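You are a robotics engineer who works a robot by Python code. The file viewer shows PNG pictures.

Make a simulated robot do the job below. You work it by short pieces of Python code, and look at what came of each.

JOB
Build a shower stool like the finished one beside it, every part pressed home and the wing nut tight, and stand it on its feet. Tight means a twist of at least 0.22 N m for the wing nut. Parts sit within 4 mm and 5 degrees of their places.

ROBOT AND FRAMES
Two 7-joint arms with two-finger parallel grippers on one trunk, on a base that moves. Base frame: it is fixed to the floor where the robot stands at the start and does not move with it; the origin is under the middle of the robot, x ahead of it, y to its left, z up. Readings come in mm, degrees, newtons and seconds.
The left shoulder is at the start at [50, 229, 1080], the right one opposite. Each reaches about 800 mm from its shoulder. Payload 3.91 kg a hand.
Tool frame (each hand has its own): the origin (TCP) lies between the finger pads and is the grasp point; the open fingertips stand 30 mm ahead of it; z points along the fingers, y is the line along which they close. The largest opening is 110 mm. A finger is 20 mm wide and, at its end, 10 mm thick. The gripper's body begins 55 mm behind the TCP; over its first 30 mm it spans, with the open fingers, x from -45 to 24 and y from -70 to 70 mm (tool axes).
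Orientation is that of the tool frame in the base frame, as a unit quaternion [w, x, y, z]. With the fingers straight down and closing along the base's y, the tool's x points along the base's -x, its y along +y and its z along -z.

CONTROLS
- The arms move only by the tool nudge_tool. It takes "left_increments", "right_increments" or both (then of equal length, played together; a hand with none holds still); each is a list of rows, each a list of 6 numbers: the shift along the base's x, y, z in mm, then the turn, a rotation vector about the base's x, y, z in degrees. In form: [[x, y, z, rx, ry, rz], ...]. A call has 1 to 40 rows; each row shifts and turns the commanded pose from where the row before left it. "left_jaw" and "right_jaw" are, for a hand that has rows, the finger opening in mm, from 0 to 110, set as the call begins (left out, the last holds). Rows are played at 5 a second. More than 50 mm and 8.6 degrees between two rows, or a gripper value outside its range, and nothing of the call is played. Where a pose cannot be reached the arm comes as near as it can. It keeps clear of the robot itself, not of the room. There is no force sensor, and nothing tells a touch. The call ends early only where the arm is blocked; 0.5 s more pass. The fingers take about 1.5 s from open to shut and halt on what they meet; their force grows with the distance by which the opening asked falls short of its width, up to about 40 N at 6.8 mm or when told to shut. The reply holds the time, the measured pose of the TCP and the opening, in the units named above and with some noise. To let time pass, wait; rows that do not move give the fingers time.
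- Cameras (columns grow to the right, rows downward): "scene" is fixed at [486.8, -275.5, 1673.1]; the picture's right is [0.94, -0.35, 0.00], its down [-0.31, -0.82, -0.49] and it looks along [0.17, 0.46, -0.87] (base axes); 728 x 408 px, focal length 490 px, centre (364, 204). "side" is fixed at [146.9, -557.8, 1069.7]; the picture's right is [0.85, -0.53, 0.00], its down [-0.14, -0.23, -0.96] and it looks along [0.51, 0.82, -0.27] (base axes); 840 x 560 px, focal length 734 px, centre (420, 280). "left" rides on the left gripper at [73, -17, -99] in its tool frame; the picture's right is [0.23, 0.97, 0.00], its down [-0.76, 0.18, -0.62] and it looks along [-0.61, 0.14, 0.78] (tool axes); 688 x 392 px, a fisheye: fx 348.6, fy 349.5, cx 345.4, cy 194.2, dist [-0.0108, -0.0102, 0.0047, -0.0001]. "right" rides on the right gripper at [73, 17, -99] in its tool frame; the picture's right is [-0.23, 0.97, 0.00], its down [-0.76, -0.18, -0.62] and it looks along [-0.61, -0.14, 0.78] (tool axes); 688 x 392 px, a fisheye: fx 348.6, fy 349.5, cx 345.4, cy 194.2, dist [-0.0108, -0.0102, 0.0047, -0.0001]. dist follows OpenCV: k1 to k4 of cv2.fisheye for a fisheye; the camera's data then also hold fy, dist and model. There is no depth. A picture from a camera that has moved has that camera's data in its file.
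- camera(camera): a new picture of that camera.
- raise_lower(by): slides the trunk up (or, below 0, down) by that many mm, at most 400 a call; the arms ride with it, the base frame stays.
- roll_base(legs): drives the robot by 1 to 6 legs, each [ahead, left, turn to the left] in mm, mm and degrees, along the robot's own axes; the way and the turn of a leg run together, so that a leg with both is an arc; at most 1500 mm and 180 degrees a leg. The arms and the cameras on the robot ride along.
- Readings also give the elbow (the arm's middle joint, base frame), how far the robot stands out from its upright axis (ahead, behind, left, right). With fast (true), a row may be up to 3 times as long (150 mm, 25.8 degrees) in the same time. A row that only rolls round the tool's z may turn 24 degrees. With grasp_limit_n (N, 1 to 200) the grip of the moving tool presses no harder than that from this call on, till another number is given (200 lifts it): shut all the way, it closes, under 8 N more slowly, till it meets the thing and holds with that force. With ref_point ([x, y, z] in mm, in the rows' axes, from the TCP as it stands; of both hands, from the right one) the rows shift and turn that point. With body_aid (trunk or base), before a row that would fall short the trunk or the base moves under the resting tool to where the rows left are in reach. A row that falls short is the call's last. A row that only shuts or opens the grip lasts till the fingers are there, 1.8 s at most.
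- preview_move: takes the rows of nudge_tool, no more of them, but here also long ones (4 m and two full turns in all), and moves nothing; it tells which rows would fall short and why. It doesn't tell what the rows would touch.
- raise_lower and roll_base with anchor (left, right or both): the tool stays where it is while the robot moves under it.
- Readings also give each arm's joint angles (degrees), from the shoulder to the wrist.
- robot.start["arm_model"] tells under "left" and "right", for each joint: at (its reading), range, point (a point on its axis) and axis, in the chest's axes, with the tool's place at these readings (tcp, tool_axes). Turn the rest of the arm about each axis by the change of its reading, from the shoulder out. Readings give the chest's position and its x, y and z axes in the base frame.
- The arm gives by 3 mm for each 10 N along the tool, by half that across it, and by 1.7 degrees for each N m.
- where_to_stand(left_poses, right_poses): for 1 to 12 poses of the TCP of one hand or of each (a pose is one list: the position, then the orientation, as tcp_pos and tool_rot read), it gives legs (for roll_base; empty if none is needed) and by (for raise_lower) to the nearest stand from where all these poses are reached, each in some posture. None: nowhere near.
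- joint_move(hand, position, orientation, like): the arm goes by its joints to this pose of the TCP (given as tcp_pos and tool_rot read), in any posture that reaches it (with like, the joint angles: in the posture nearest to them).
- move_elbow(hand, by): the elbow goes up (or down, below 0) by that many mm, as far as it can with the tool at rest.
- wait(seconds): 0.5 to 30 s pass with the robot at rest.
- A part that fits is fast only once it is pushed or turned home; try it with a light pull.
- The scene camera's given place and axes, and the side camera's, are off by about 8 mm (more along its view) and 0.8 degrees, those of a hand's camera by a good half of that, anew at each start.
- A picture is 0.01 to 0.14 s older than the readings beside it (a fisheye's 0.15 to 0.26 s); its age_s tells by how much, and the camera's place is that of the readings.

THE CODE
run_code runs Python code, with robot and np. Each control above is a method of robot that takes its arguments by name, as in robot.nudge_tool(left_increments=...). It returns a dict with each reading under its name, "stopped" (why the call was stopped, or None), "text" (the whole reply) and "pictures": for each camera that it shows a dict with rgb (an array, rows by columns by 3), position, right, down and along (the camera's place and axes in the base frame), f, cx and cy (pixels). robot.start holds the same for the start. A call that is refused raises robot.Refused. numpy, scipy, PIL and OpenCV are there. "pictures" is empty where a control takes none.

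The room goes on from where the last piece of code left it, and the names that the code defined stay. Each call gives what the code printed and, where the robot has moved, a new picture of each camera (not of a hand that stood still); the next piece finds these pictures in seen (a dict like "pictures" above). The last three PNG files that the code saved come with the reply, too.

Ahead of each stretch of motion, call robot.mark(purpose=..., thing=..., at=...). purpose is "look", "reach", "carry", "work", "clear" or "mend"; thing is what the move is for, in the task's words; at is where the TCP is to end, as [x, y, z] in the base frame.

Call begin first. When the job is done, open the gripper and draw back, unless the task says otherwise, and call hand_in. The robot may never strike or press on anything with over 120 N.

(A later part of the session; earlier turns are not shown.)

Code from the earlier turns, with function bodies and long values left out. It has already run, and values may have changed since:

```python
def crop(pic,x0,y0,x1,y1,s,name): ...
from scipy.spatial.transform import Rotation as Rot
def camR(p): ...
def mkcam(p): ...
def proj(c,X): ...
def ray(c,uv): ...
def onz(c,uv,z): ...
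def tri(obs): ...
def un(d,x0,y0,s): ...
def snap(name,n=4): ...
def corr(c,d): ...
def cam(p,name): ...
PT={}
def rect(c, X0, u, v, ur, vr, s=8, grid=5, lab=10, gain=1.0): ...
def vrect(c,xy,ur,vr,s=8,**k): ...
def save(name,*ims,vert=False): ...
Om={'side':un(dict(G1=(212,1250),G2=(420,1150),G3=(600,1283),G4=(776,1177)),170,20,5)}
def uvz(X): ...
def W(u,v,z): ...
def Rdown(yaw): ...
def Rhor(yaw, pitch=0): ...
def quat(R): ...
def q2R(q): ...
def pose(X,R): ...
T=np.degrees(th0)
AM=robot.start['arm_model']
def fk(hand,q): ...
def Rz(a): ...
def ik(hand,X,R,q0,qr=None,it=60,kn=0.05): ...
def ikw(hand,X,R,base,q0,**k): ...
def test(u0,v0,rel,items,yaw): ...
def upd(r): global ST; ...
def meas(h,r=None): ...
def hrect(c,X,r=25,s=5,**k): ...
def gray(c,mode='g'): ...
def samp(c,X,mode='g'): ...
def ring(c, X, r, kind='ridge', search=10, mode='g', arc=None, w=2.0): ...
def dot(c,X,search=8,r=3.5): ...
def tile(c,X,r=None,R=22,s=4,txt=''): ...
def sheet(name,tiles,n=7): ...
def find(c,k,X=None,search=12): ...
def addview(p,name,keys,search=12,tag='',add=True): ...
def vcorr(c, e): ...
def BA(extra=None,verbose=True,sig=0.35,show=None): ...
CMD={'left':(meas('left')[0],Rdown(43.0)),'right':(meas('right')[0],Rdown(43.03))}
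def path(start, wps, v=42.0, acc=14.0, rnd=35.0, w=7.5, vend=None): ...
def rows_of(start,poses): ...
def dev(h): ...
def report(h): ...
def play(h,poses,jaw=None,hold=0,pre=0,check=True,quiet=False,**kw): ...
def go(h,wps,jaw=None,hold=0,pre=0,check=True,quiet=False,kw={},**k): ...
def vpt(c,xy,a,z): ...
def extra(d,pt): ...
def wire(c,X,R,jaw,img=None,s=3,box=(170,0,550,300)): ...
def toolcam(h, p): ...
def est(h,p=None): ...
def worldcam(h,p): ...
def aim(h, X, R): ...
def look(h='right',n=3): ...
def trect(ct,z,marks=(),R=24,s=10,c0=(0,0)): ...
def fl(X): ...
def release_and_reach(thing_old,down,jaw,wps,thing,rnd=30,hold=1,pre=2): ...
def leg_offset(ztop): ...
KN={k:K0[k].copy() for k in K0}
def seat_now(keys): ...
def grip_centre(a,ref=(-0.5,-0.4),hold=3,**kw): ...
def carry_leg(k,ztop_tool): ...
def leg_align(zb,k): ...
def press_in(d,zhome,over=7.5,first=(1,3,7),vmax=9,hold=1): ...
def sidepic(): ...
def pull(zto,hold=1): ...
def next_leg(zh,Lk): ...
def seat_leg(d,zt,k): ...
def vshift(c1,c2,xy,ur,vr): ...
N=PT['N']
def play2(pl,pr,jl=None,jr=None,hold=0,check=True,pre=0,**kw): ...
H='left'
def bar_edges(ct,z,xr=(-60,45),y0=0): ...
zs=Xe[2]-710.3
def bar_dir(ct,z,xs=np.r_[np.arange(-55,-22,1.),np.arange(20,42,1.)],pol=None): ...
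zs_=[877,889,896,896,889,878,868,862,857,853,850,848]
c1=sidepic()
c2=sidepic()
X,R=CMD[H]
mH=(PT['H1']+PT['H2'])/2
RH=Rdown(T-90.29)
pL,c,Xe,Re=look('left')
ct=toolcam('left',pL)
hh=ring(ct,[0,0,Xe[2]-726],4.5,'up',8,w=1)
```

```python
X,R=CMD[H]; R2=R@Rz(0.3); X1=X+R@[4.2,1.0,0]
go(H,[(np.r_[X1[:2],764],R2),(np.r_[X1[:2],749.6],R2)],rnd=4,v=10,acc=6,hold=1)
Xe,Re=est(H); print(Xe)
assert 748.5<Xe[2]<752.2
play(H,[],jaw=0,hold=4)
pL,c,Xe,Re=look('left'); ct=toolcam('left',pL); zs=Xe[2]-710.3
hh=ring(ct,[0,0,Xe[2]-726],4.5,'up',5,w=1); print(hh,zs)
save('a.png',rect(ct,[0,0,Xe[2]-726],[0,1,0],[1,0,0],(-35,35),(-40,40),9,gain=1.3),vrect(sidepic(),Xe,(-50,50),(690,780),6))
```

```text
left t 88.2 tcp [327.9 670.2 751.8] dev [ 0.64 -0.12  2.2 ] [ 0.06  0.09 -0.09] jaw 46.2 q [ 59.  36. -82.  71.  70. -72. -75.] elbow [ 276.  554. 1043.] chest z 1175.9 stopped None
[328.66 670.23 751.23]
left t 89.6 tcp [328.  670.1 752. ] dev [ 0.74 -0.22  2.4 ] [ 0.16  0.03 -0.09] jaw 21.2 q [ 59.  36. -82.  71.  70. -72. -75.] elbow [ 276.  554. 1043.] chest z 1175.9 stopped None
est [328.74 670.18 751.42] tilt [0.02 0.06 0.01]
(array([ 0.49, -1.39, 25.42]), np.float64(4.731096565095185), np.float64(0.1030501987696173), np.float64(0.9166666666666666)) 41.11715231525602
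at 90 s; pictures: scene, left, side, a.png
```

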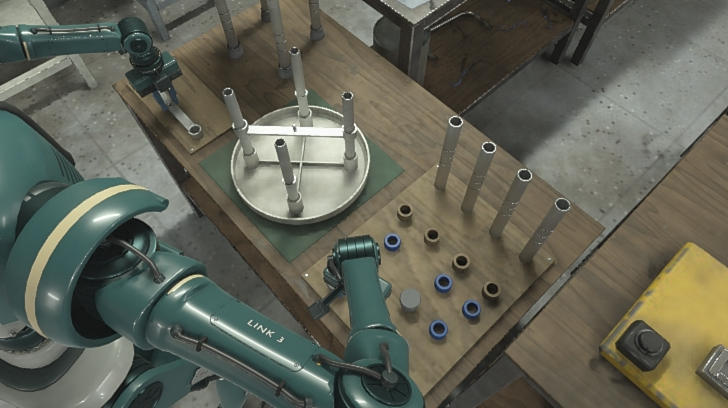

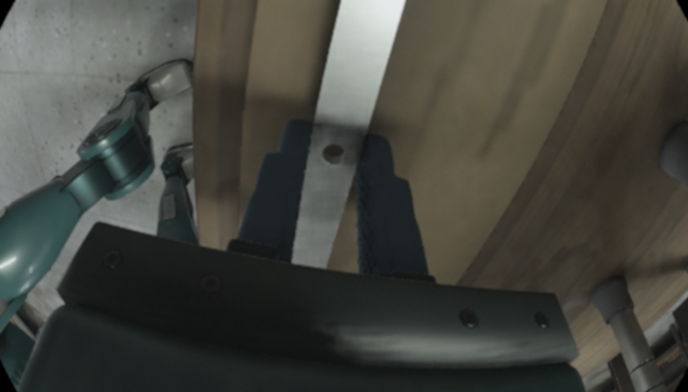

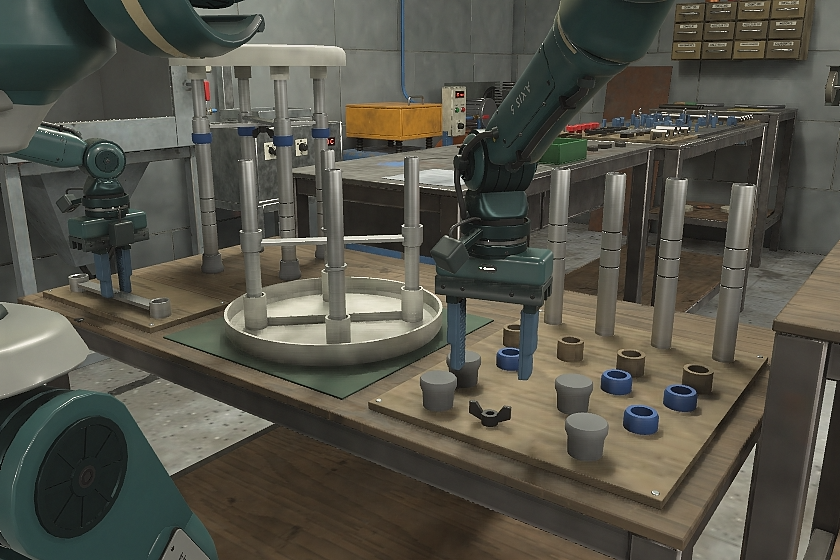

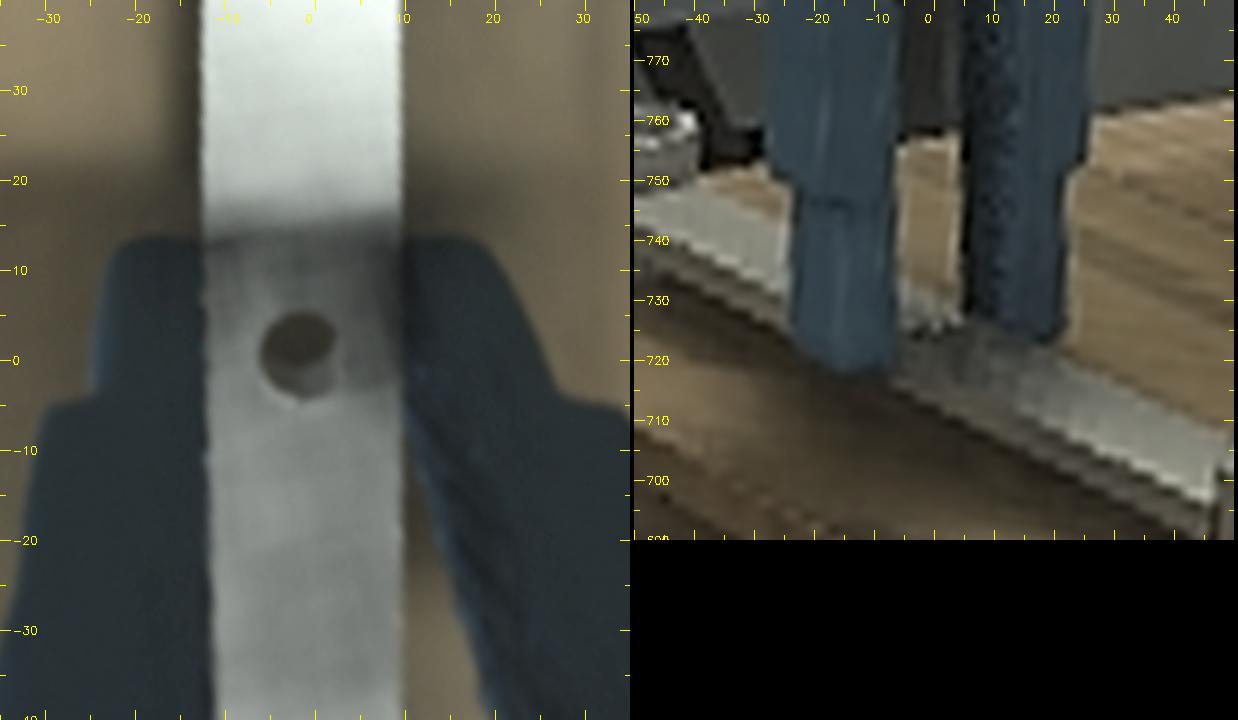

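```python
X,R=CMD[H]
CEN=np.array([582.6,384.8,0]); RB2=Rdown(-113.4)
robot.mark(purpose='carry',thing='brace with hole',at=[582.6,384.8,872])
go(H,[(X+[0,0,110],R),(np.r_[X[:2]+[20,-25],1024],Rdown(T-102)),(CEN+[0,0,1022],RB2),(CEN+[0,0,954.3+zs+5],RB2)],rnd=[60,70,12],hold=2)
pL,c,Xe,Re=look('left'); ct=toolcam('left',pL)
ps=snap('side',4); cs=cam(ps,'side'); pc=snap('scene',4); cc=cam(pc,'scene')
aa=[ring(ct,[0,116*sg,Xe[2]-954.8],9.6,'ridge',7,w=.9) for sg in (-1,1)]; print(aa)
print('hole',ring(ct,[0,0,zs-15.7],4.6,'down',4,w=1))
save('a.png',rect(ct,[0,0,zs-15.7],[0,1,0],[1,0,0],(-25,25),(-50,50),8))
save('b.png',*[vrect(cs,KN[k],(-35,35),(925,1000),8) for k in ('KD','KB')])
print([ring(cc,np.r_[KN[k][:2],Xe[2]-zs+24.2],13.8,'ridge',5,w=2.) for k in ('KD','KB')],[ring(cc,np.r_[KN[k][:2],954.3],9.7,'ridge',5,w=2.) for k in ('KA','KC')])
```

```text
left t 93.7 tcp [ 583.2  382.9 1003.7] dev [ 0.6  -1.9   3.28] [ 0.41 -0.   -0.01] jaw 21.2 q [ 87. -19. -79.  41.  79. -96. -97.] elbow [ 435.  307. 1165.] chest z 1175.7 stopped None
est [ 582.64  383.49 1003.03] tilt [ 0.27 -0.02  0.09]
[(array([   2.74, -118.17,   48.23]), np.float64(10.040267789629286), np.float64(0.19701639734090648), np.float64(0.9861111111111112)), (array([  1.67, 117.88,  48.23]), np.float64(9.73321478974741), np.float64(0.10635848663884673), np.float64(1.0))]
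hole (array([ 2.21, -1.42, 25.42]), np.float64(3.3331074831450738), np.float64(0.23630132631676104), np.float64(0.9583333333333334))
[(array([535.37, 271.69, 986.11]), np.float64(12.902834368536498), np.float64(0.2887111276947678), np.float64(0.9722222222222222)), (array([631.26, 494.6 , 986.11]), np.float64(14.445761129437626), np.float64(0.4957408436605073), np.float64(0.4583333333333333))] [(array([476.61, 430.96, 954.3 ]), np.float64(9.268828862901511), np.float64(0.29206405265351165), np.float64(1.0)), (array([689.86, 338.42, 954.3 ]), np.float64(9.669067213703093), np.float64(0.31268852666218194), np.float64(0.9861111111111112))]
at 94 s; pictures: scene, left, side, a.png, b.png
```

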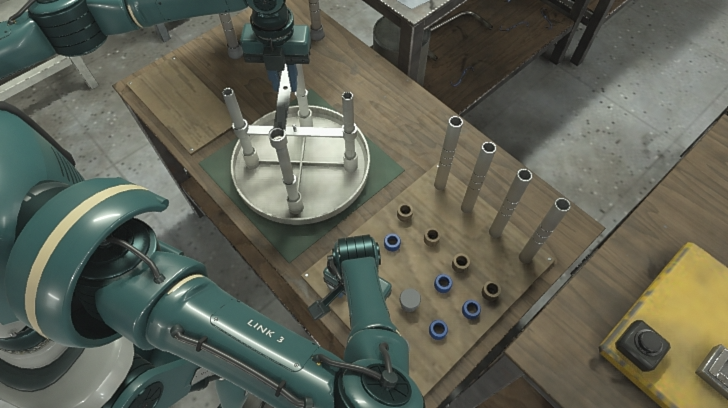

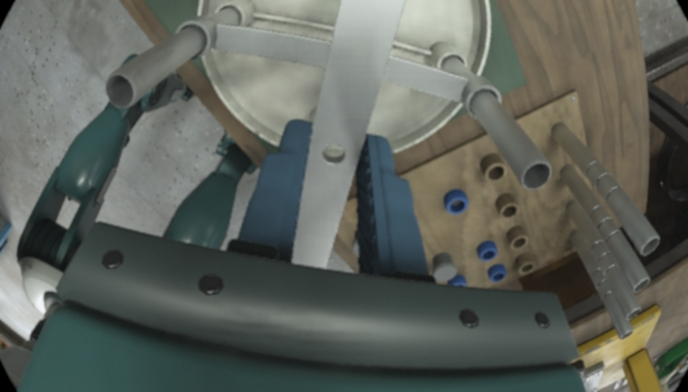

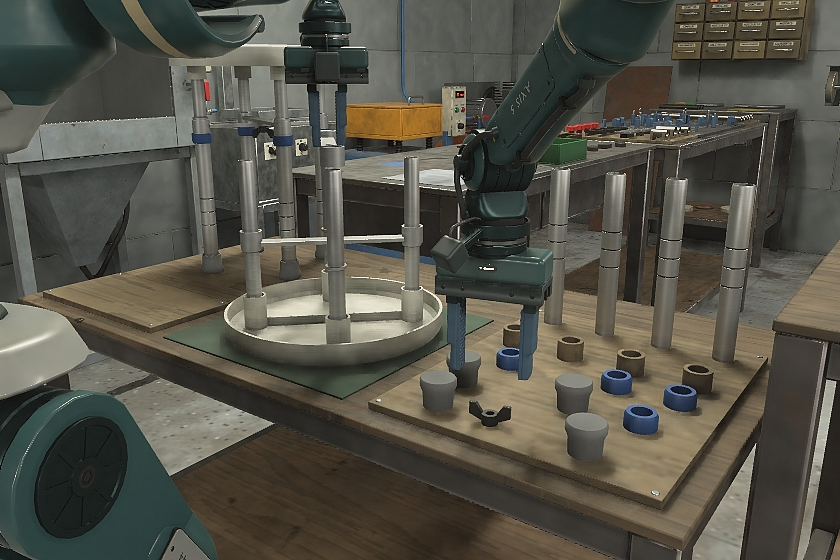

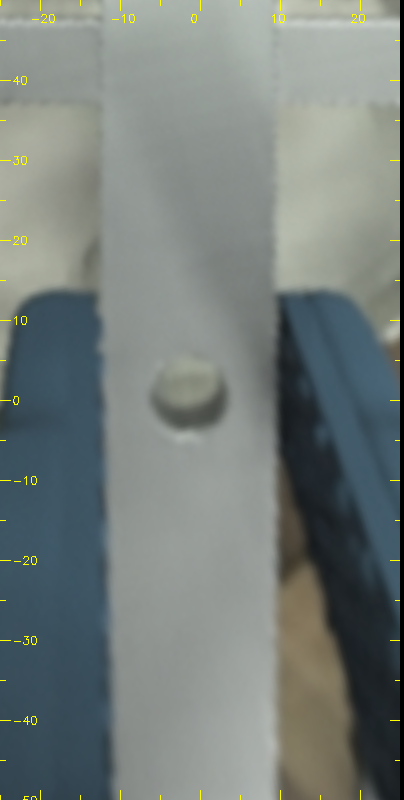

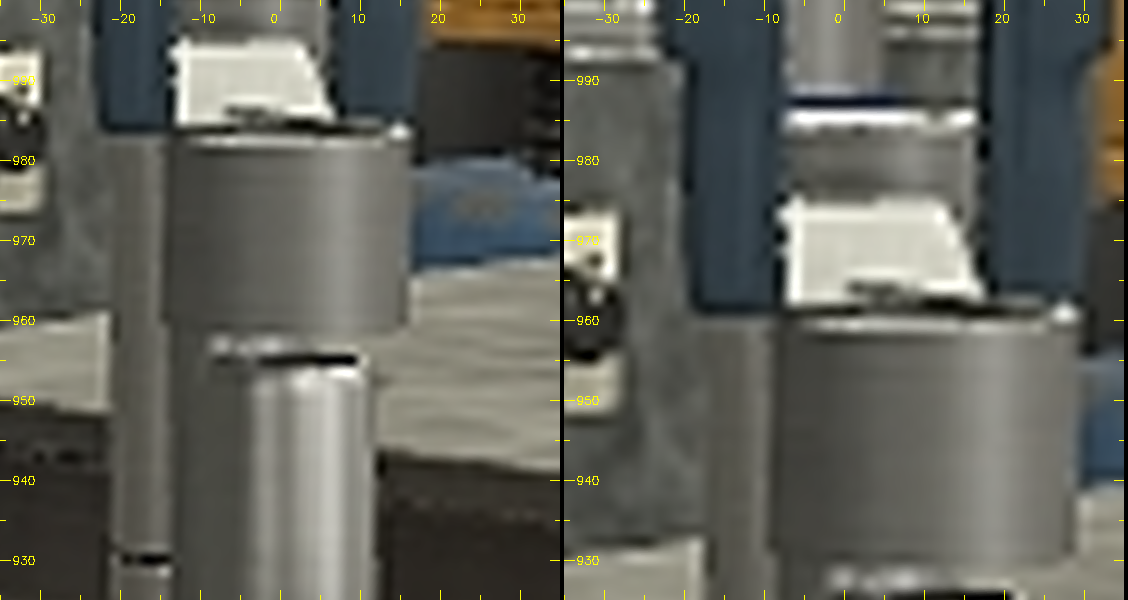

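```python
X,R=CMD[H]; X1=X+R@[2.5,0.6,0]; R1=Rot.from_rotvec(np.radians([-0.25,0,0])).as_matrix()@R@Rz(0.3)
play(H,[(X1-[0,0,q],R1) for q in (0,1.5,4,8,13,19)],hold=1)
pL,c,Xe,Re=look('left'); ct=toolcam('left',pL)
for sg in (-1,1): print(ring(ct,[0,116*sg,Xe[2]-956.3],9.7,'ridge',7,w=.9))
cs=sidepic(); save('b.png',*[vrect(cs,KN[k],(-35,35),(915,990),8) for k in ('KD','KB')])
```

```text
left t 95.2 tcp [584.3 387.4 983.5] dev [0.16 0.54 2.08] [-0.13  0.16  0.19] jaw 21.2 q [ 85. -19. -79.  40.  78. -94. -98.] elbow [ 438.  309. 1155.] chest z 1175.7 stopped None
est [584.24 387.15 983.27] tilt [-0.21  0.16  0.15]
(array([   2.17, -113.49,   26.97]), np.float64(9.648021419863909), np.float64(0.2705110995587363), np.float64(0.9861111111111112))
(array([  2.77, 112.11,  26.97]), np.float64(9.245822590796086), np.float64(0.10027787013841305), np.float64(1.0))
at 95 s; pictures: scene, left, side, b.png
```

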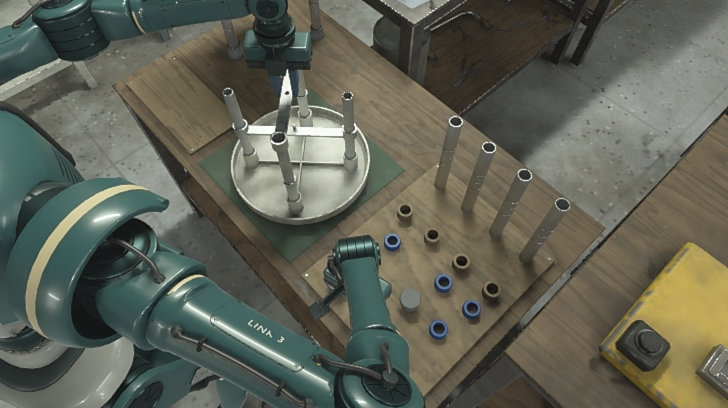

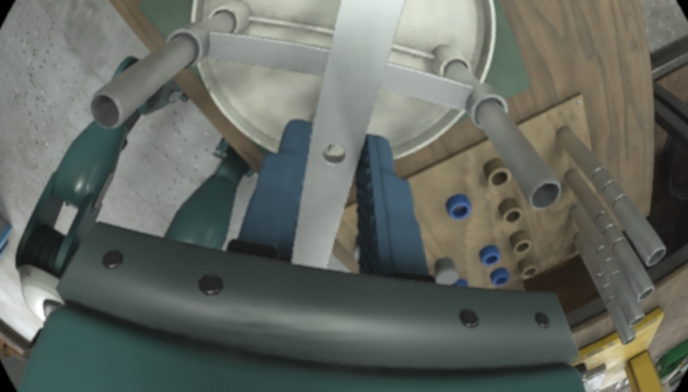

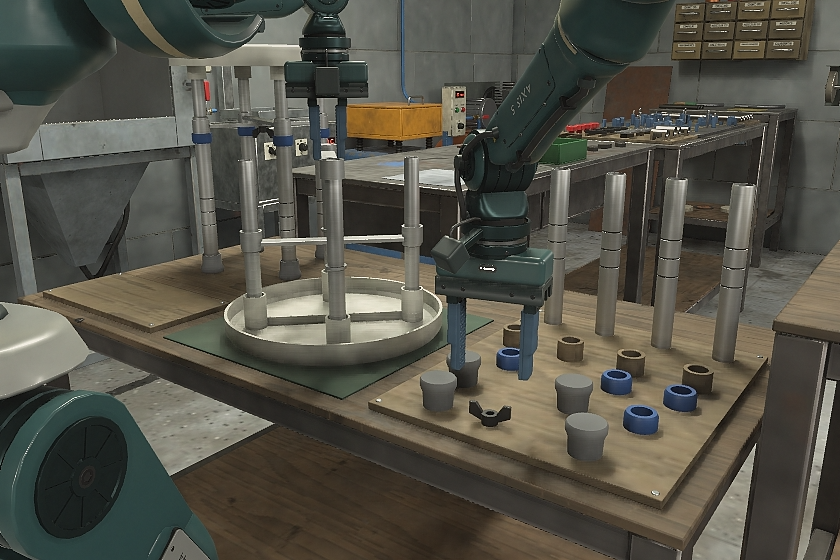

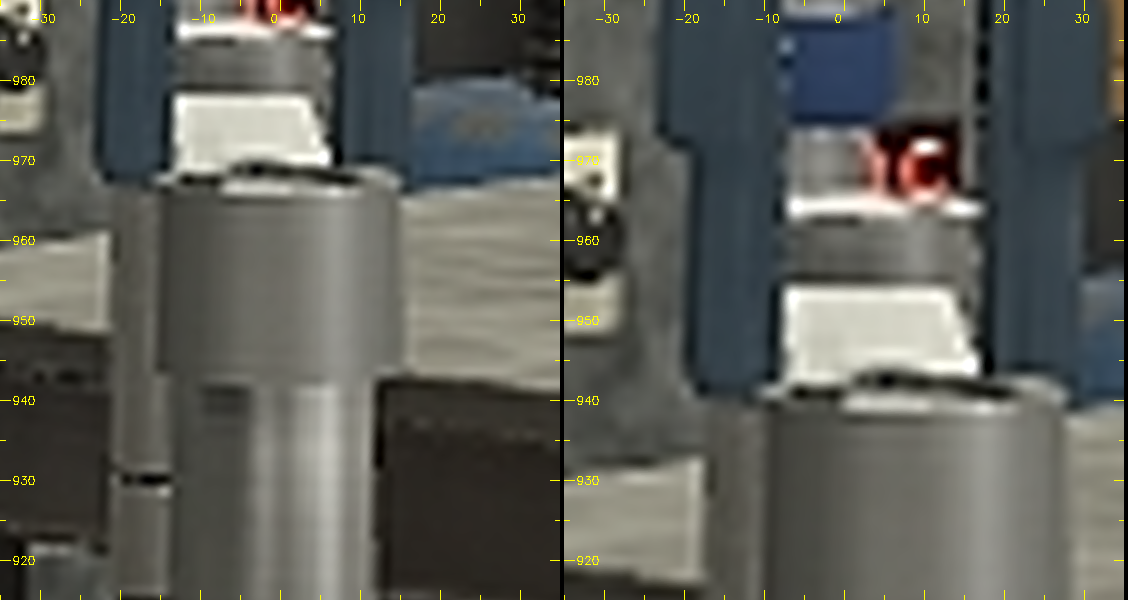

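```python
X,R=CMD[H]; ax=np.array([np.cos(np.radians(-23.4)),np.sin(np.radians(-23.4)),0])
R1=Rot.from_rotvec(np.radians(0.8)*ax).as_matrix()@R; X1=X+R@[0,0.5,0]
robot.mark(purpose='work',thing='brace with hole',at=[582.6,384.8,872])
play(H,[(np.r_[X1[:2],z],R1) for z in (975,962,946,930,914,902,895,890,886,882)],hold=1)
pL,c,Xe,Re=look('left'); ct=toolcam('left',pL)
cs=sidepic(); save('b.png',*[vrect(cs,KN[k],(-35,35),(815,890),8) for k in ('KD','KB')])
save('a.png',rect(ct,[0,0,zs-15.7],[0,1,0],[1,0,0],(-35,35),(-30,40),8))
```

```text
left t 97.5 tcp [584.  386.  884.3] dev [-0.6  -0.66  2.3 ] [-0.14 -0.    0.03] jaw 21.2 q [  76.  -21.  -85.   35.   74.  -84. -100.] elbow [ 429.  295. 1109.] chest z 1176.1 stopped None
est [584.94 385.94 884.09] tilt [-0.13  0.01  0.15]
at 98 s; pictures: scene, left, side, b.png, a.png
```

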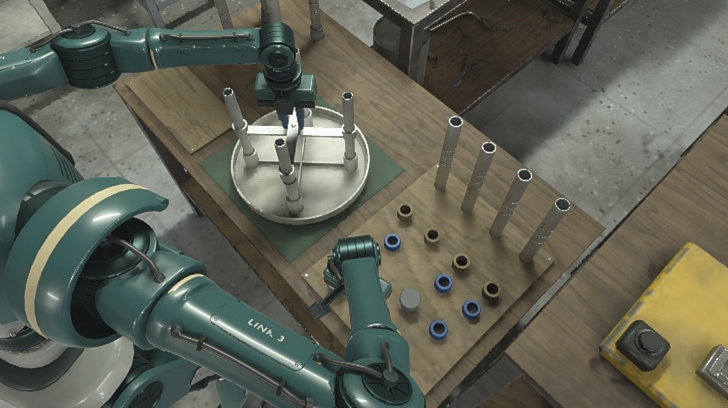

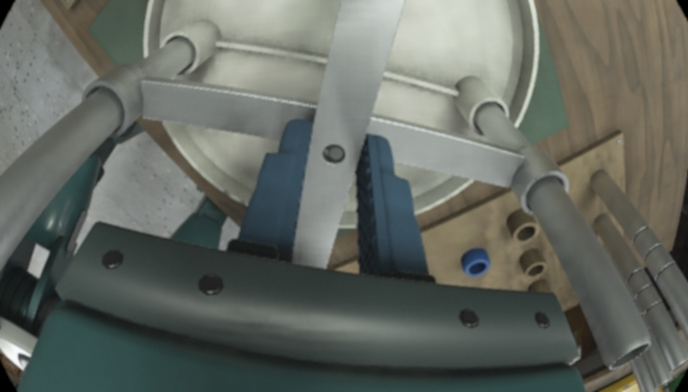

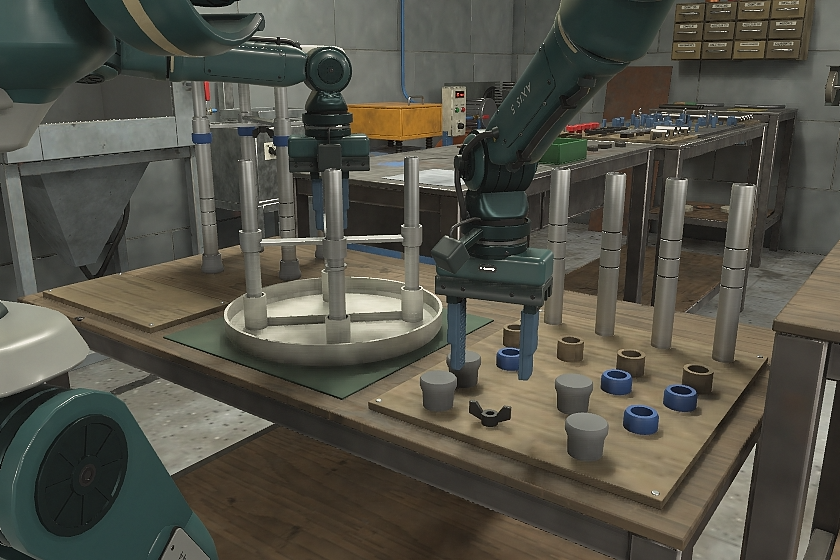

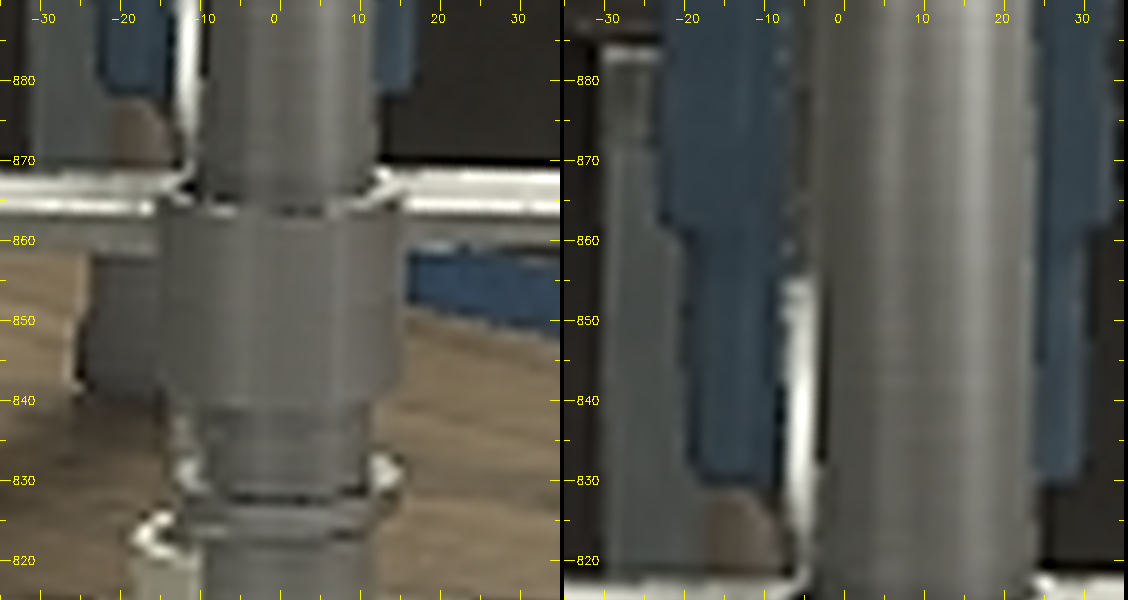

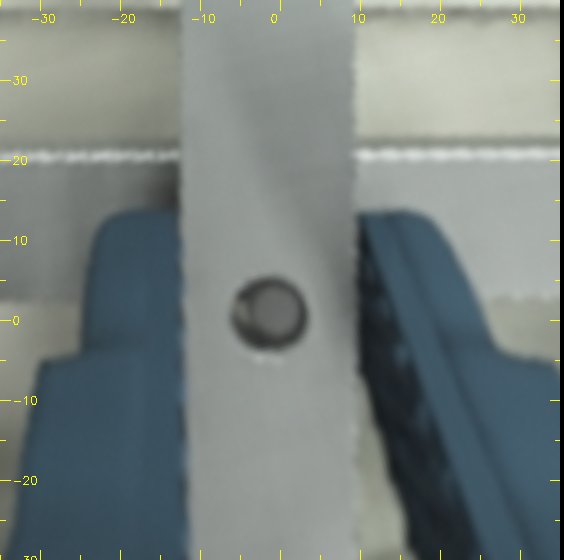

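```python
X,R=CMD[H]
play(H,[(np.r_[X[:2],z],R) for z in (877,872,868,865,863.5)],hold=1)
pL,c,Xe,Re=look('left'); ct=toolcam('left',pL); c1=sidepic()
save('a.png',rect(ct,[0,0,zs-15.7],[0,1,0],[1,0,0],(-35,35),(-30,40),8))
zh=Xe[2]
play(H,[(np.r_[X[:2],z],R) for z in (868,872,zh+2.5)],hold=1); print(est(H)[0]); c2=sidepic()
save('b.png',*[vrect(c_,KN[k],(-25,30),(745,880),5) for k in ('KD','KC') for c_ in (c1,c2)])
```

```text
left t 98.8 tcp [584.2 386.9 873.1] dev [-0.4   0.24  9.6 ] [-0.04  0.06  0.03] jaw 21.2 q [  74.  -23.  -85.   31.   73.  -83. -102.] elbow [ 425.  284. 1105.] chest z 1176.6 stopped None
est [584.73 386.82 873.34] tilt [-0.05  0.06  0.14]
left t 99.7 tcp [584.1 387.4 876.6] dev [-0.5   0.74  0.76] [ 0.02 -0.04  0.03] jaw 21.2 q [  75.  -21.  -85.   34.   73.  -84. -101.] elbow [ 430.  292. 1105.] chest z 1177.1 stopped None
[584.28 387.31 876.55]
at 100 s; pictures: scene, left, side, a.png, b.png
```

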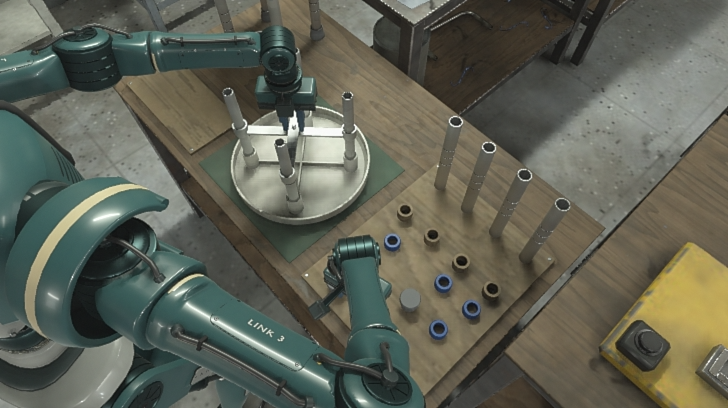

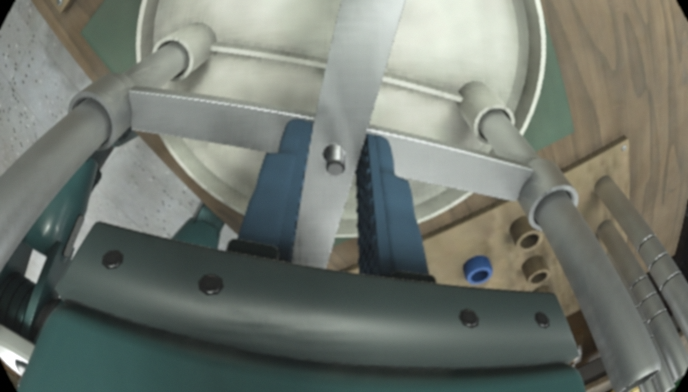

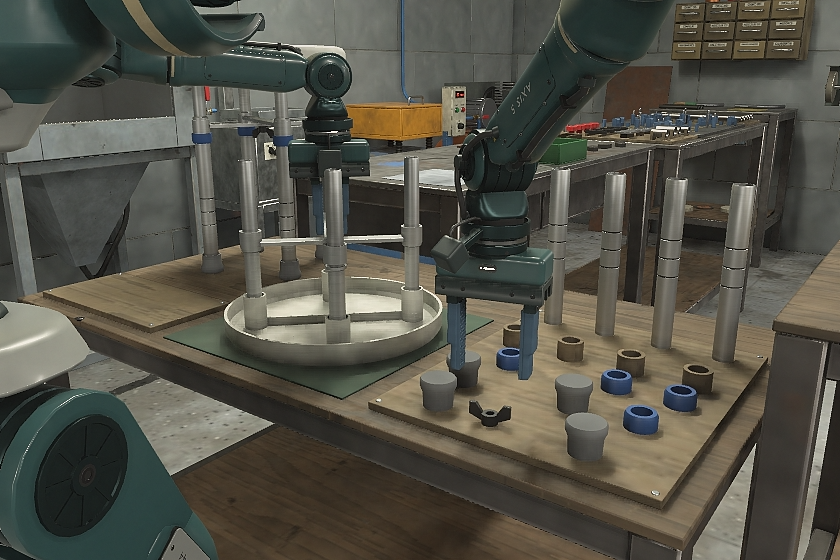

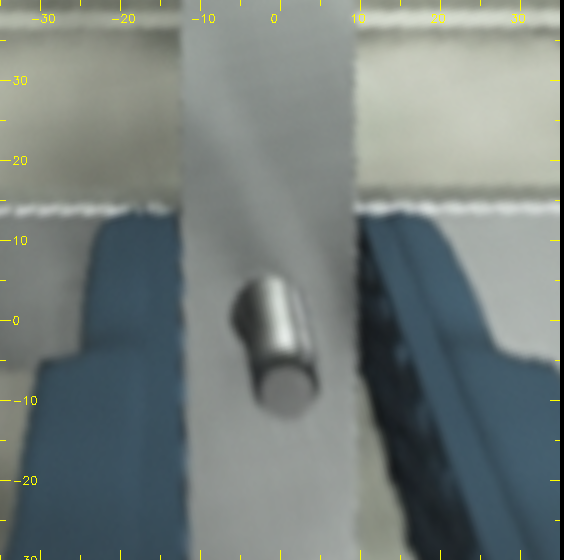

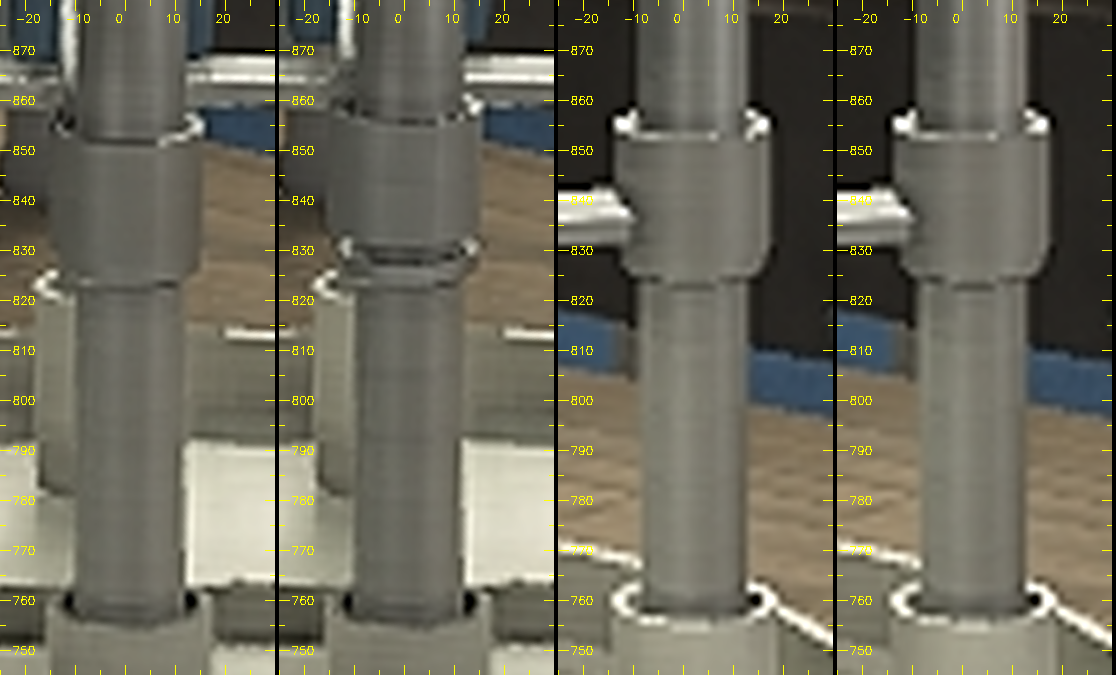

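```python
CT=np.array([*uvz([582.8,384.8,0])[:2]]); print(CT)
def legpos(k):
    a={'KA':135,'KB':45,'KC':-45,'KD':-135}[k]-0.35
    return W(CT[0]+116.2*np.cos(np.radians(a)),CT[1]+116.2*np.sin(np.radians(a)),0)
def flip_poses(axh,zg=812,ztop=1060,shift=(0,0),n=13):
    ax=Rz(T+axh+180)@[1,0,0]; c0=W(CT[0],CT[1],zg); out=[]
    for i in range(n):
        f=i/(n-1); Rr=Rot.from_rotvec(ax*np.pi*f).as_matrix(); c=c0+[0,0,(ztop-zg)*min(1,.35+f)]*1 if i else c0
        c=c+W(shift[0]*f,shift[1]*f,0)
        out.append([(c+Rr@(legpos(k)+[0,0,zg]-c0),Rr@Rhor(T+axh+o)) for k,o in (('KA',0),('KC',180))])
    return out
rng=np.random.default_rng(0)
def sols(hand,X,R,base,n=25):
    rg=np.array(AM[hand]['range']); S=[]
    for _ in range(n):
        q0=np.r_[70,40,-80,80,rng.uniform(-160,160),rng.uniform(-100,100),rng.uniform(-160,160)]
        q,e,er,p=ikw(hand,X,R,base,q0,qr=np.r_[70,40,-85,80,q0[4:]]*1.,kn=0.0,it=40)
        if e<.5 and er<.2 and not any(np.abs(q[4:]-s[0][4:]).max()<50 for s in S): S.append((q,p))
    return S
base2=[*W(163,0,1080),T+35]
FP=flip_poses(-60)
for j,h in enumerate(('left','right')):
    for q,p in sols(h,*FP[0][j],base2):
        print(h,'start',np.round(q),np.round(uvz(p[3])))
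        for i in range(1,13):
            q,e,er,p=ikw(h,*FP[i][j],base2,q,it=25)
            if i%4==0 or e>1: print('    ',i,np.round(q),'%.1f %.1f'%(e,er),np.round(uvz(p[3])))
```

```text
[684.2  139.98]
left start [  74.   16. -118.   64. -149.  -54.   44.] [268. 439. 987.]
     4 [ 105.   20. -127.   82. -132.  -50.  112.] 0.0 0.0 [ 259.  456. 1143.]
     8 [ 119.   10. -141.   74. -117.  -61.  172.] 0.0 5.2 [ 274.  410. 1215.]
     10 [ 120.    5. -147.   71. -109.  -67.  172.] 16.8 33.3 [ 290.  389. 1219.]
     11 [ 119.    4. -147.   71. -106.  -67.  172.] 29.0 47.1 [ 294.  385. 1218.]
     12 [ 119.    4. -147.   72. -104.  -67.  172.] 38.0 60.3 [ 296.  383. 1217.]
left start [  52.   19.  -76.   64.  -21.   52. -109.] [222. 420. 899.]
     4 [ 81.  27. -89.  82.  -2.  40. -37.] 0.0 0.0 [ 233.  478. 1034.]
     8 [  98.   23. -103.   74.   17.   46.   20.] 0.0 0.0 [ 252.  467. 1118.]
     12 [ 102.   18. -115.   69.   32.   51.   70.] 0.0 0.0 [ 269.  451. 1133.]
left start [  78.   14. -127.   64.   42.   57. -141.] [ 282.  433. 1006.]
     4 [ 107.   17. -132.   82.   54.   53.  -71.] 0.0 0.0 [ 265.  447. 1157.]
     8 [ 115.   15. -132.   74.   53.   56.    1.] 0.0 0.0 [ 266.  430. 1194.]
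     12 [ 110.   13. -132.   69.   51.   58.   61.] 0.0 0.0 [ 280.  428. 1173.]
left start [ 45.  16. -62.  64. 143. -55.  79.] [213. 400. 873.]
     4 [ 68.  25. -70.  82. 151. -43. 160.] 0.0 0.0 [229. 464. 977.]
     6 [ 82.  25. -82.  78. 164. -43. 172.] 10.9 15.8 [ 242.  474. 1041.]
     7 [ 87.  24. -87.  74. 164. -47. 172.] 28.5 33.9 [ 251.  470. 1066.]
     8 [ 91.  21. -90.  68. 164. -53. 172.] 46.3 50.4 [ 262.  462. 1084.]
     9 [ 91.  18. -93.  60. 164. -61. 172.] 61.6 63.9 [ 275.  452. 1084.]
     10 [ 90.  14. -94.  52. 164. -69. 172.] 74.2 76.3 [ 290.  439. 1078.]
     11 [ 88.  11. -93.  44. 164. -77. 172.] 82.3 87.9 [ 303.  424. 1067.]
     12 [ 85.   8. -91.  38. 164. -83. 172.] 86.3 99.5 [ 313.  411. 1053.]
right start [ 46.  40. -46.  36. 149. -96.  71.] [ 597. -204.  919.]
     4 [ 43.  53. -33.  67. 149. -85. 154.] 0.0 0.0 [ 592. -272.  947.]
     6 [ 56.  64. -56.  75. 164. -79. 172.] 6.2 7.3 [ 598. -306. 1005.]
     7 [ 68.  67. -70.  76. 164. -79. 172.] 29.0 23.2 [ 601. -313. 1034.]
     8 [ 79.  68. -84.  76. 164. -81. 172.] 48.1 38.5 [ 604. -314. 1057.]
     9 [ 88.  67. -97.  73. 164. -86. 172.] 69.3 51.3 [ 608. -307. 1073.]
     10 [  96.   64. -109.   68.  164.  -94.  172.] 95.4 62.8 [ 615. -293. 1089.]
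     11 [ 100.   59. -120.   60.  164. -107.  172.] 128.0 72.2 [ 625. -268. 1100.]
     12 [ 100.   52. -130.   50.  164. -115.  172.] 158.5 80.2 [ 635. -235. 1104.]
right start [  44.   38.  -39.   36.  -37.   97. -107.] [ 593. -200.  911.]
     4 [ 48.  56. -44.  67. -23.  83. -31.] 0.0 0.0 [ 598. -281.  968.]
     8 [ 57.  68. -53.  81. -14.  76.  34.] 0.0 0.0 [ 592. -322. 1018.]
     12 [ 65.  73. -62.  85.  -9.  74.  94.] 0.0 0.0 [ 587. -337. 1043.]
right start [  73.   40. -132.   36.   35.   97. -130.] [ 633. -180.  995.]
     4 [  99.   57. -132.   67.   24.   83.  -59.] 0.0 0.0 [ 627. -264. 1095.]
     8 [ 114.   67. -132.   81.   17.   77.   12.] 0.0 0.0 [ 602. -313. 1122.]
     12 [ 119.   70. -132.   85.   14.   75.   76.] 0.0 0.0 [ 590. -331. 1126.]
right start [  71.   41. -126.   36. -150.  -96.   51.] [ 632. -184.  991.]
     4 [ 101.   57. -135.   67. -154.  -83.  120.] 0.0 0.0 [ 628. -260. 1100.]
     8 [ 124.   62. -147.   81. -153.  -80.  172.] 16.5 15.0 [ 603. -298. 1154.]
     9 [ 129.   62. -147.   84. -152.  -79.  172.] 52.2 33.5 [ 597. -304. 1164.]
     10 [ 135.   63. -147.   88. -150.  -77.  172.] 88.1 52.4 [ 588. -314. 1173.]
     11 [ 141.   65. -147.   92. -149.  -75.  172.] 122.9 71.6 [ 577. -327. 1178.]
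     12 [ 148.   68. -147.   96. -149.  -73.  172.] 156.4 91.2 [ 565. -344. 1178.]
at 100 s; pictures: none, as the robot has not moved
```

```python
X,R=CMD[H]
play(H,[(np.r_[X[:2],z],R) for z in (872,870.5)],quiet=True)
X,R=CMD[H]
robot.mark(purpose='clear',thing='brace with hole',at=fl(W(600,300,1040)))
go(H,[(np.r_[X[:2],1040],R),(W(600,300,1040),Rdown(T-135))],rnd=40,jaw=56,pre=2)
base1=[119.4,139.5,ST['chest position'][2],43.03]
XP=W(545,400,960); RP=Rhor(T-66)
qn=np.array(ST['left_joint angles'])
qP,e,er,p_=ikw('left',XP,RP,base1,[80,35,-100,90,10,50,-120]); print(qP,e,er,uvz(p_[3]))
Bm=Rz(base1[3]); o=np.array(base1[:3])
for f in np.linspace(0,1,9):
    x,R_,p_,a_=fk('left',qn+(qP-qn)*f); print('%.2f'%f,'tip',np.round(uvz(Bm@(x+R_[:,2]*30)+o)),'cam',np.round(uvz(Bm@(x+R_@[95,-17,-110])+o)),'wrist',np.round(uvz(Bm@p_[5]+o)))
```

```text
left t 104.3 tcp [ 443.5  501.5 1040.7] dev [-1.55 -0.43  0.7 ] [ 0.16 -0.03 -0.13] jaw 55.6 q [  88.   18.  -78.   86.   87. -101.  -89.] elbow [ 379.  498. 1174.] chest z 1178.0 stopped None
[  71.2    54.75 -103.52   84.2    10.68   59.26 -125.06] 3.06111178766429e-13 3.0150956733208606e-14 [ 210.03  608.21 1110.75]
0.00 tip [ 599.  300. 1012.] cam [ 654.  379. 1152.] wrist [ 599.  300. 1232.]
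0.12 tip [667. 320. 987.] cam [ 679.  410. 1131.] wrist [ 602.  336. 1197.]
0.25 tip [723. 348. 981.] cam [ 697.  441. 1121.] wrist [ 599.  372. 1161.]
0.38 tip [759. 375. 987.] cam [ 702.  467. 1118.] wrist [ 592.  409. 1125.]
0.50 tip [771. 392. 997.] cam [ 693.  485. 1117.] wrist [ 578.  445. 1089.]
0.62 tip [ 755.  395. 1003.] cam [ 669.  494. 1112.] wrist [ 559.  479. 1054.]
0.75 tip [714. 388. 998.] cam [ 630.  497. 1099.] wrist [ 534.  513. 1021.]
0.88 tip [647. 377. 982.] cam [ 578.  499. 1079.] wrist [503. 544. 989.]
1.00 tip [557. 373. 960.] cam [ 516.  507. 1055.] wrist [468. 574. 960.]
at 104 s; pictures: scene, left, side
```

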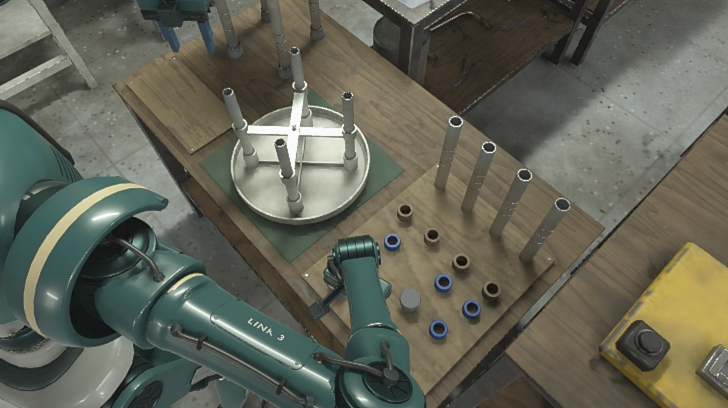

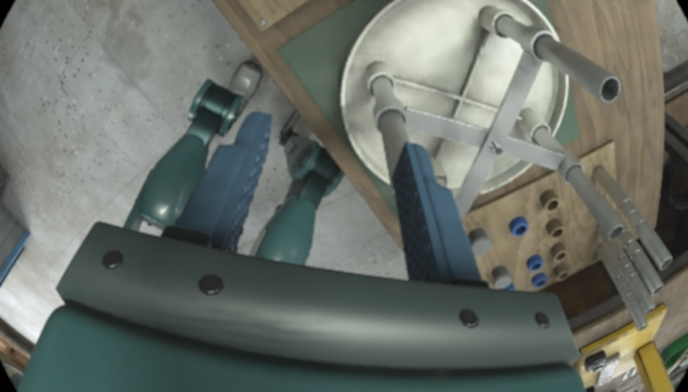

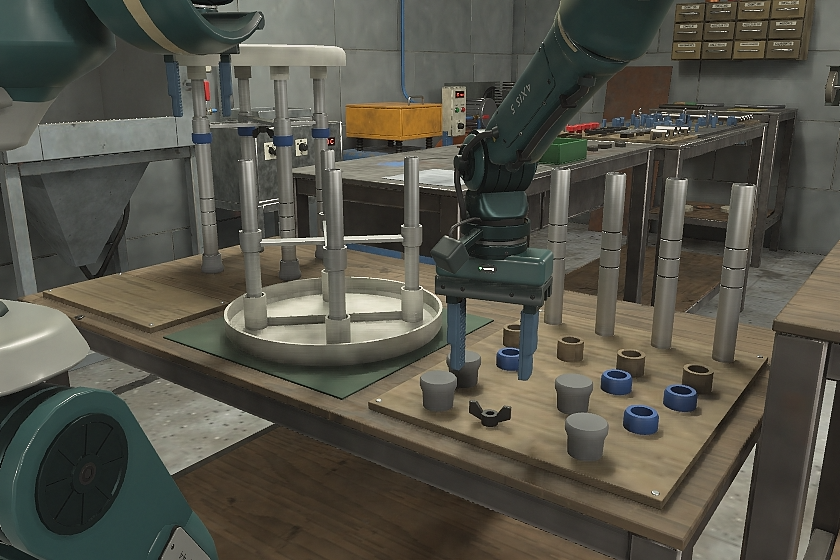

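```python
cs=sidepic()
GF={k:onz(cs,v,702.3) for k,v in Om['side'].items()}
for k in GF: print(k,uvz(GF[k]))
GC=np.mean(list(GF.values()),0); print(uvz(GC))
XP=W(530,400,960); RP=Rhor(T-62)
qP,e,er,p_=ikw('left',XP,RP,base1,[80,35,-100,90,10,50,-120]); print(qP,e,er,uvz(p_[3]))
for st in (W(440,400,1010),W(400,380,1010)):
    q1,e,er,p_=ikw('left',st,Rdown(T-135),base1,qn); print(np.round(q1),e)
    for f in np.linspace(0,1,7):
        x,R_,p_,a_=fk('left',q1+(qP-q1)*f); tip=Bm@(x+R_[:,2]*30)+o; cm=Bm@(x+R_@[95,-17,-110])+o
        print('%.2f'%f,'tip',np.round(uvz(tip)),'cam',np.round(uvz(cm)),'to sample seat',round(np.hypot(*(cm-GC)[:2])-153),'to leg',round(np.hypot(*(tip-legpos('KA'))[:2])))
```

```text
G1 [791.8  558.09 702.3 ]
G2 [951.27 618.86 702.3 ]
G3 [847.34 402.53 702.3 ]
G4 [1006.87  462.26  702.3 ]
[899.32 510.44 702.3 ]
[  69.43   59.24 -102.51   90.62   12.26   53.93 -127.82] 3.314512409159136e-13 2.8243780690022095e-14 [ 185.93  614.39 1112.31]
[ 81.  53. -75. 123.  90. -99. -86.] 1.449228509952941e-13
0.00 tip [440. 400. 980.] cam [ 495.  479. 1120.] to sample seat 252 to leg 241
0.17 tip [536. 396. 960.] cam [ 542.  493. 1100.] to sample seat 205 to leg 186
0.33 tip [614. 407. 964.] cam [ 577.  509. 1096.] to sample seat 169 to leg 185
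0.50 tip [659. 417. 981.] cam [ 592.  519. 1099.] to sample seat 154 to leg 202
0.67 tip [662. 410. 992.] cam [ 582.  517. 1098.] to sample seat 164 to leg 197
0.83 tip [623. 391. 986.] cam [ 548.  508. 1084.] to sample seat 198 to leg 169
1.00 tip [544. 374. 960.] cam [ 493.  505. 1055.] to sample seat 253 to leg 162
[ 81.  55. -75. 133.  91. -99. -79.] 0.0010829266535937645
0.00 tip [400. 380. 980.] cam [ 455.  459. 1120.] to sample seat 294 to leg 256
0.17 tip [502. 366. 964.] cam [ 510.  470. 1099.] to sample seat 238 to leg 175
0.33 tip [588. 375. 971.] cam [ 556.  487. 1094.] to sample seat 191 to leg 153
0.50 tip [640. 389. 987.] cam [ 579.  502. 1099.] to sample seat 167 to leg 171
0.67 tip [650. 393. 998.] cam [ 575.  507. 1099.] to sample seat 171 to leg 176
0.83 tip [617. 383. 990.] cam [ 545.  504. 1085.] to sample seat 201 to leg 161
1.00 tip [544. 374. 960.] cam [ 493.  505. 1055.] to sample seat 253 to leg 162
at 104 s; pictures: none, as the robot has not moved
```

```python
robot.mark(purpose='clear',thing='stool',at=fl(XP))
go('left',[(W(445,400,1012),Rdown(T-135))])
r=upd(robot.joint_move(hand='left',position=fl(XP),orientation=fl(quat(RP)),like=fl(qP)))
CMD['left']=(XP,RP); report('left')
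H='right'
p,c,Xe,Re=look('right'); ct=toolcam('right',p)
nn=ring(ct,[0,0,Xe[2]-721.7],4,'up',5,w=1); print(nn)
save('a.png',rect(ct,[0,0,Xe[2]-733],[0,1,0],[1,0,0],(-35,35),(-25,25),12))
```

```text
left t 106.1 tcp [ 263.8  536.  1012.5] dev [-0.15 -0.99  0.5 ] [ 0.13 -0.19 -0.13] jaw 55.6 q [  82.   52.  -76.  122.   90. -100.  -87.] elbow [ 233.  606. 1152.] chest z 1174.8 stopped None
left t 110.0 tcp [343.3 567.5 959.9] dev [ 0.47 -1.15 -0.1 ] [ 0.1  -0.21 -0.07] jaw 55.6 q [  69.   60. -102.   91.   12.   54. -128.] elbow [ 185.  614. 1110.] chest z 1173.7 stopped None
est [582.73   3.5  801.27] tilt [-0.06  0.18 -0.16]
(array([-1.73, -0.3 , 79.57]), np.float64(4.63850151319054), np.float64(0.09881665297433795), np.float64(1.0))
at 110 s; pictures: scene, left, side, a.png
```

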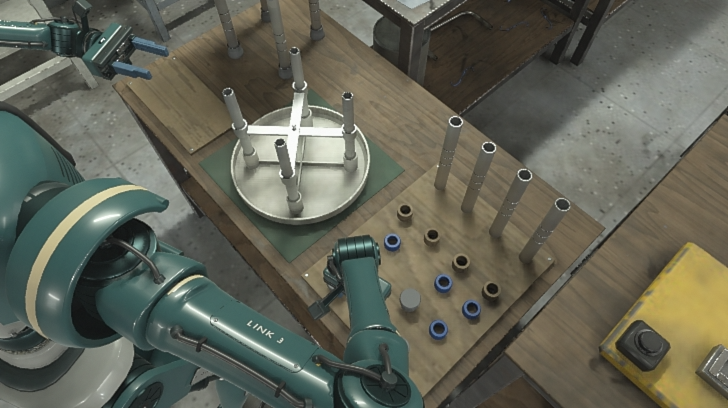

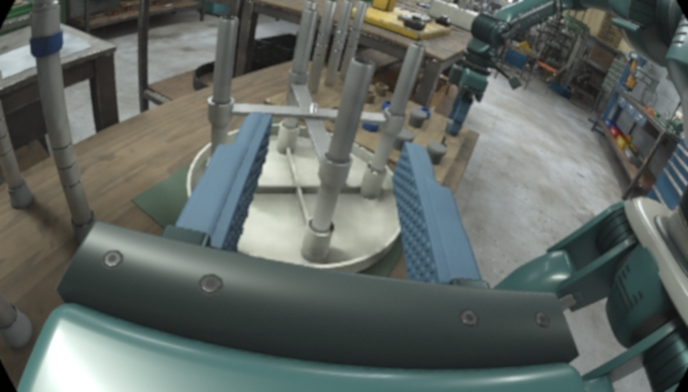

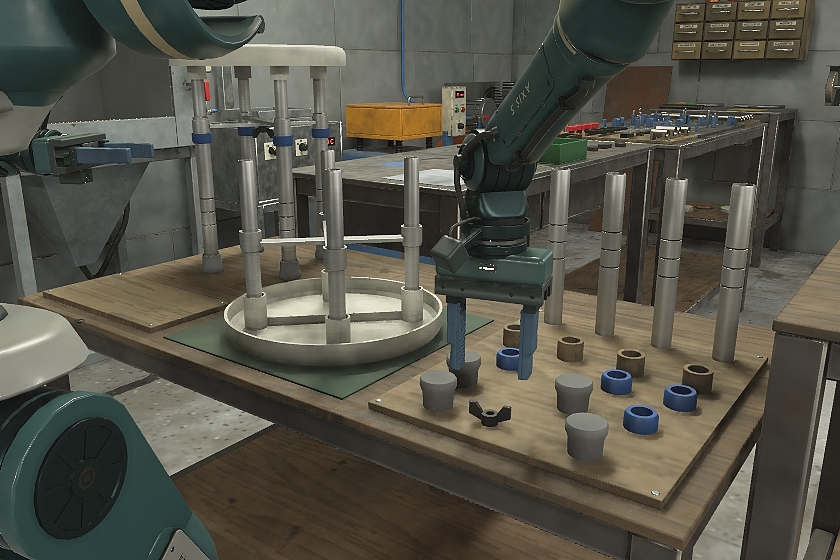

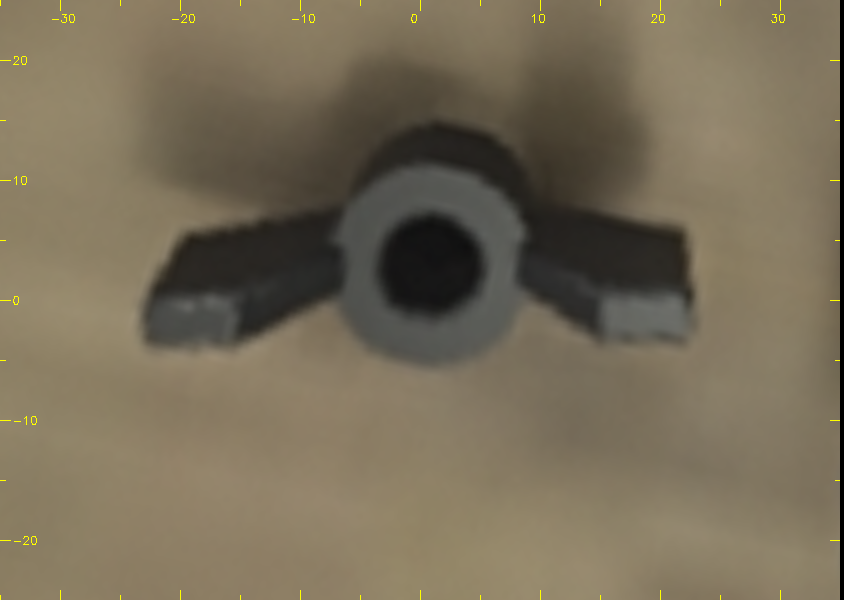

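```python
X,R=CMD[H]; R1=R@Rz(-0.6); X1=X+R@[-1.5,0,0]
robot.mark(purpose='reach',thing='wing nut',at=fl(np.r_[N[:2],743.5]))
go(H,[(np.r_[X1[:2],785],R1),(np.r_[X1[:2],742.6],R1)],rnd=10,v=18,acc=7,jaw=55,hold=1)
p,c,Xe,Re=look('right'); ct=toolcam('right',p)
nn=ring(ct,[0,0,Xe[2]-721.7],4.6,'up',5,w=1); print(nn)
save('a.png',rect(ct,[0,0,Xe[2]-733],[0,1,0],[1,0,0],(-35,35),(-25,25),10),vrect(sidepic(),N,(-45,45),(695,760),6))
```

```text
right t 111.4 tcp [583.5   4.5 742.3] dev [-3.01  0.36 -0.3 ] [-0.07  0.22 -0.2 ] jaw 55.4 q [  70.   86. -122.  114. -119.   45. -133.] elbow [ 432. -386. 1151.] chest z 1173.7 stopped None
est [582.79   4.73 742.31] tilt [-0.01  0.14 -0.29]
(array([-0.18, -1.21, 20.61]), np.float64(4.709677697717867), np.float64(0.09849122088796669), np.float64(1.0))
at 111 s; pictures: scene, right, side, a.png
```

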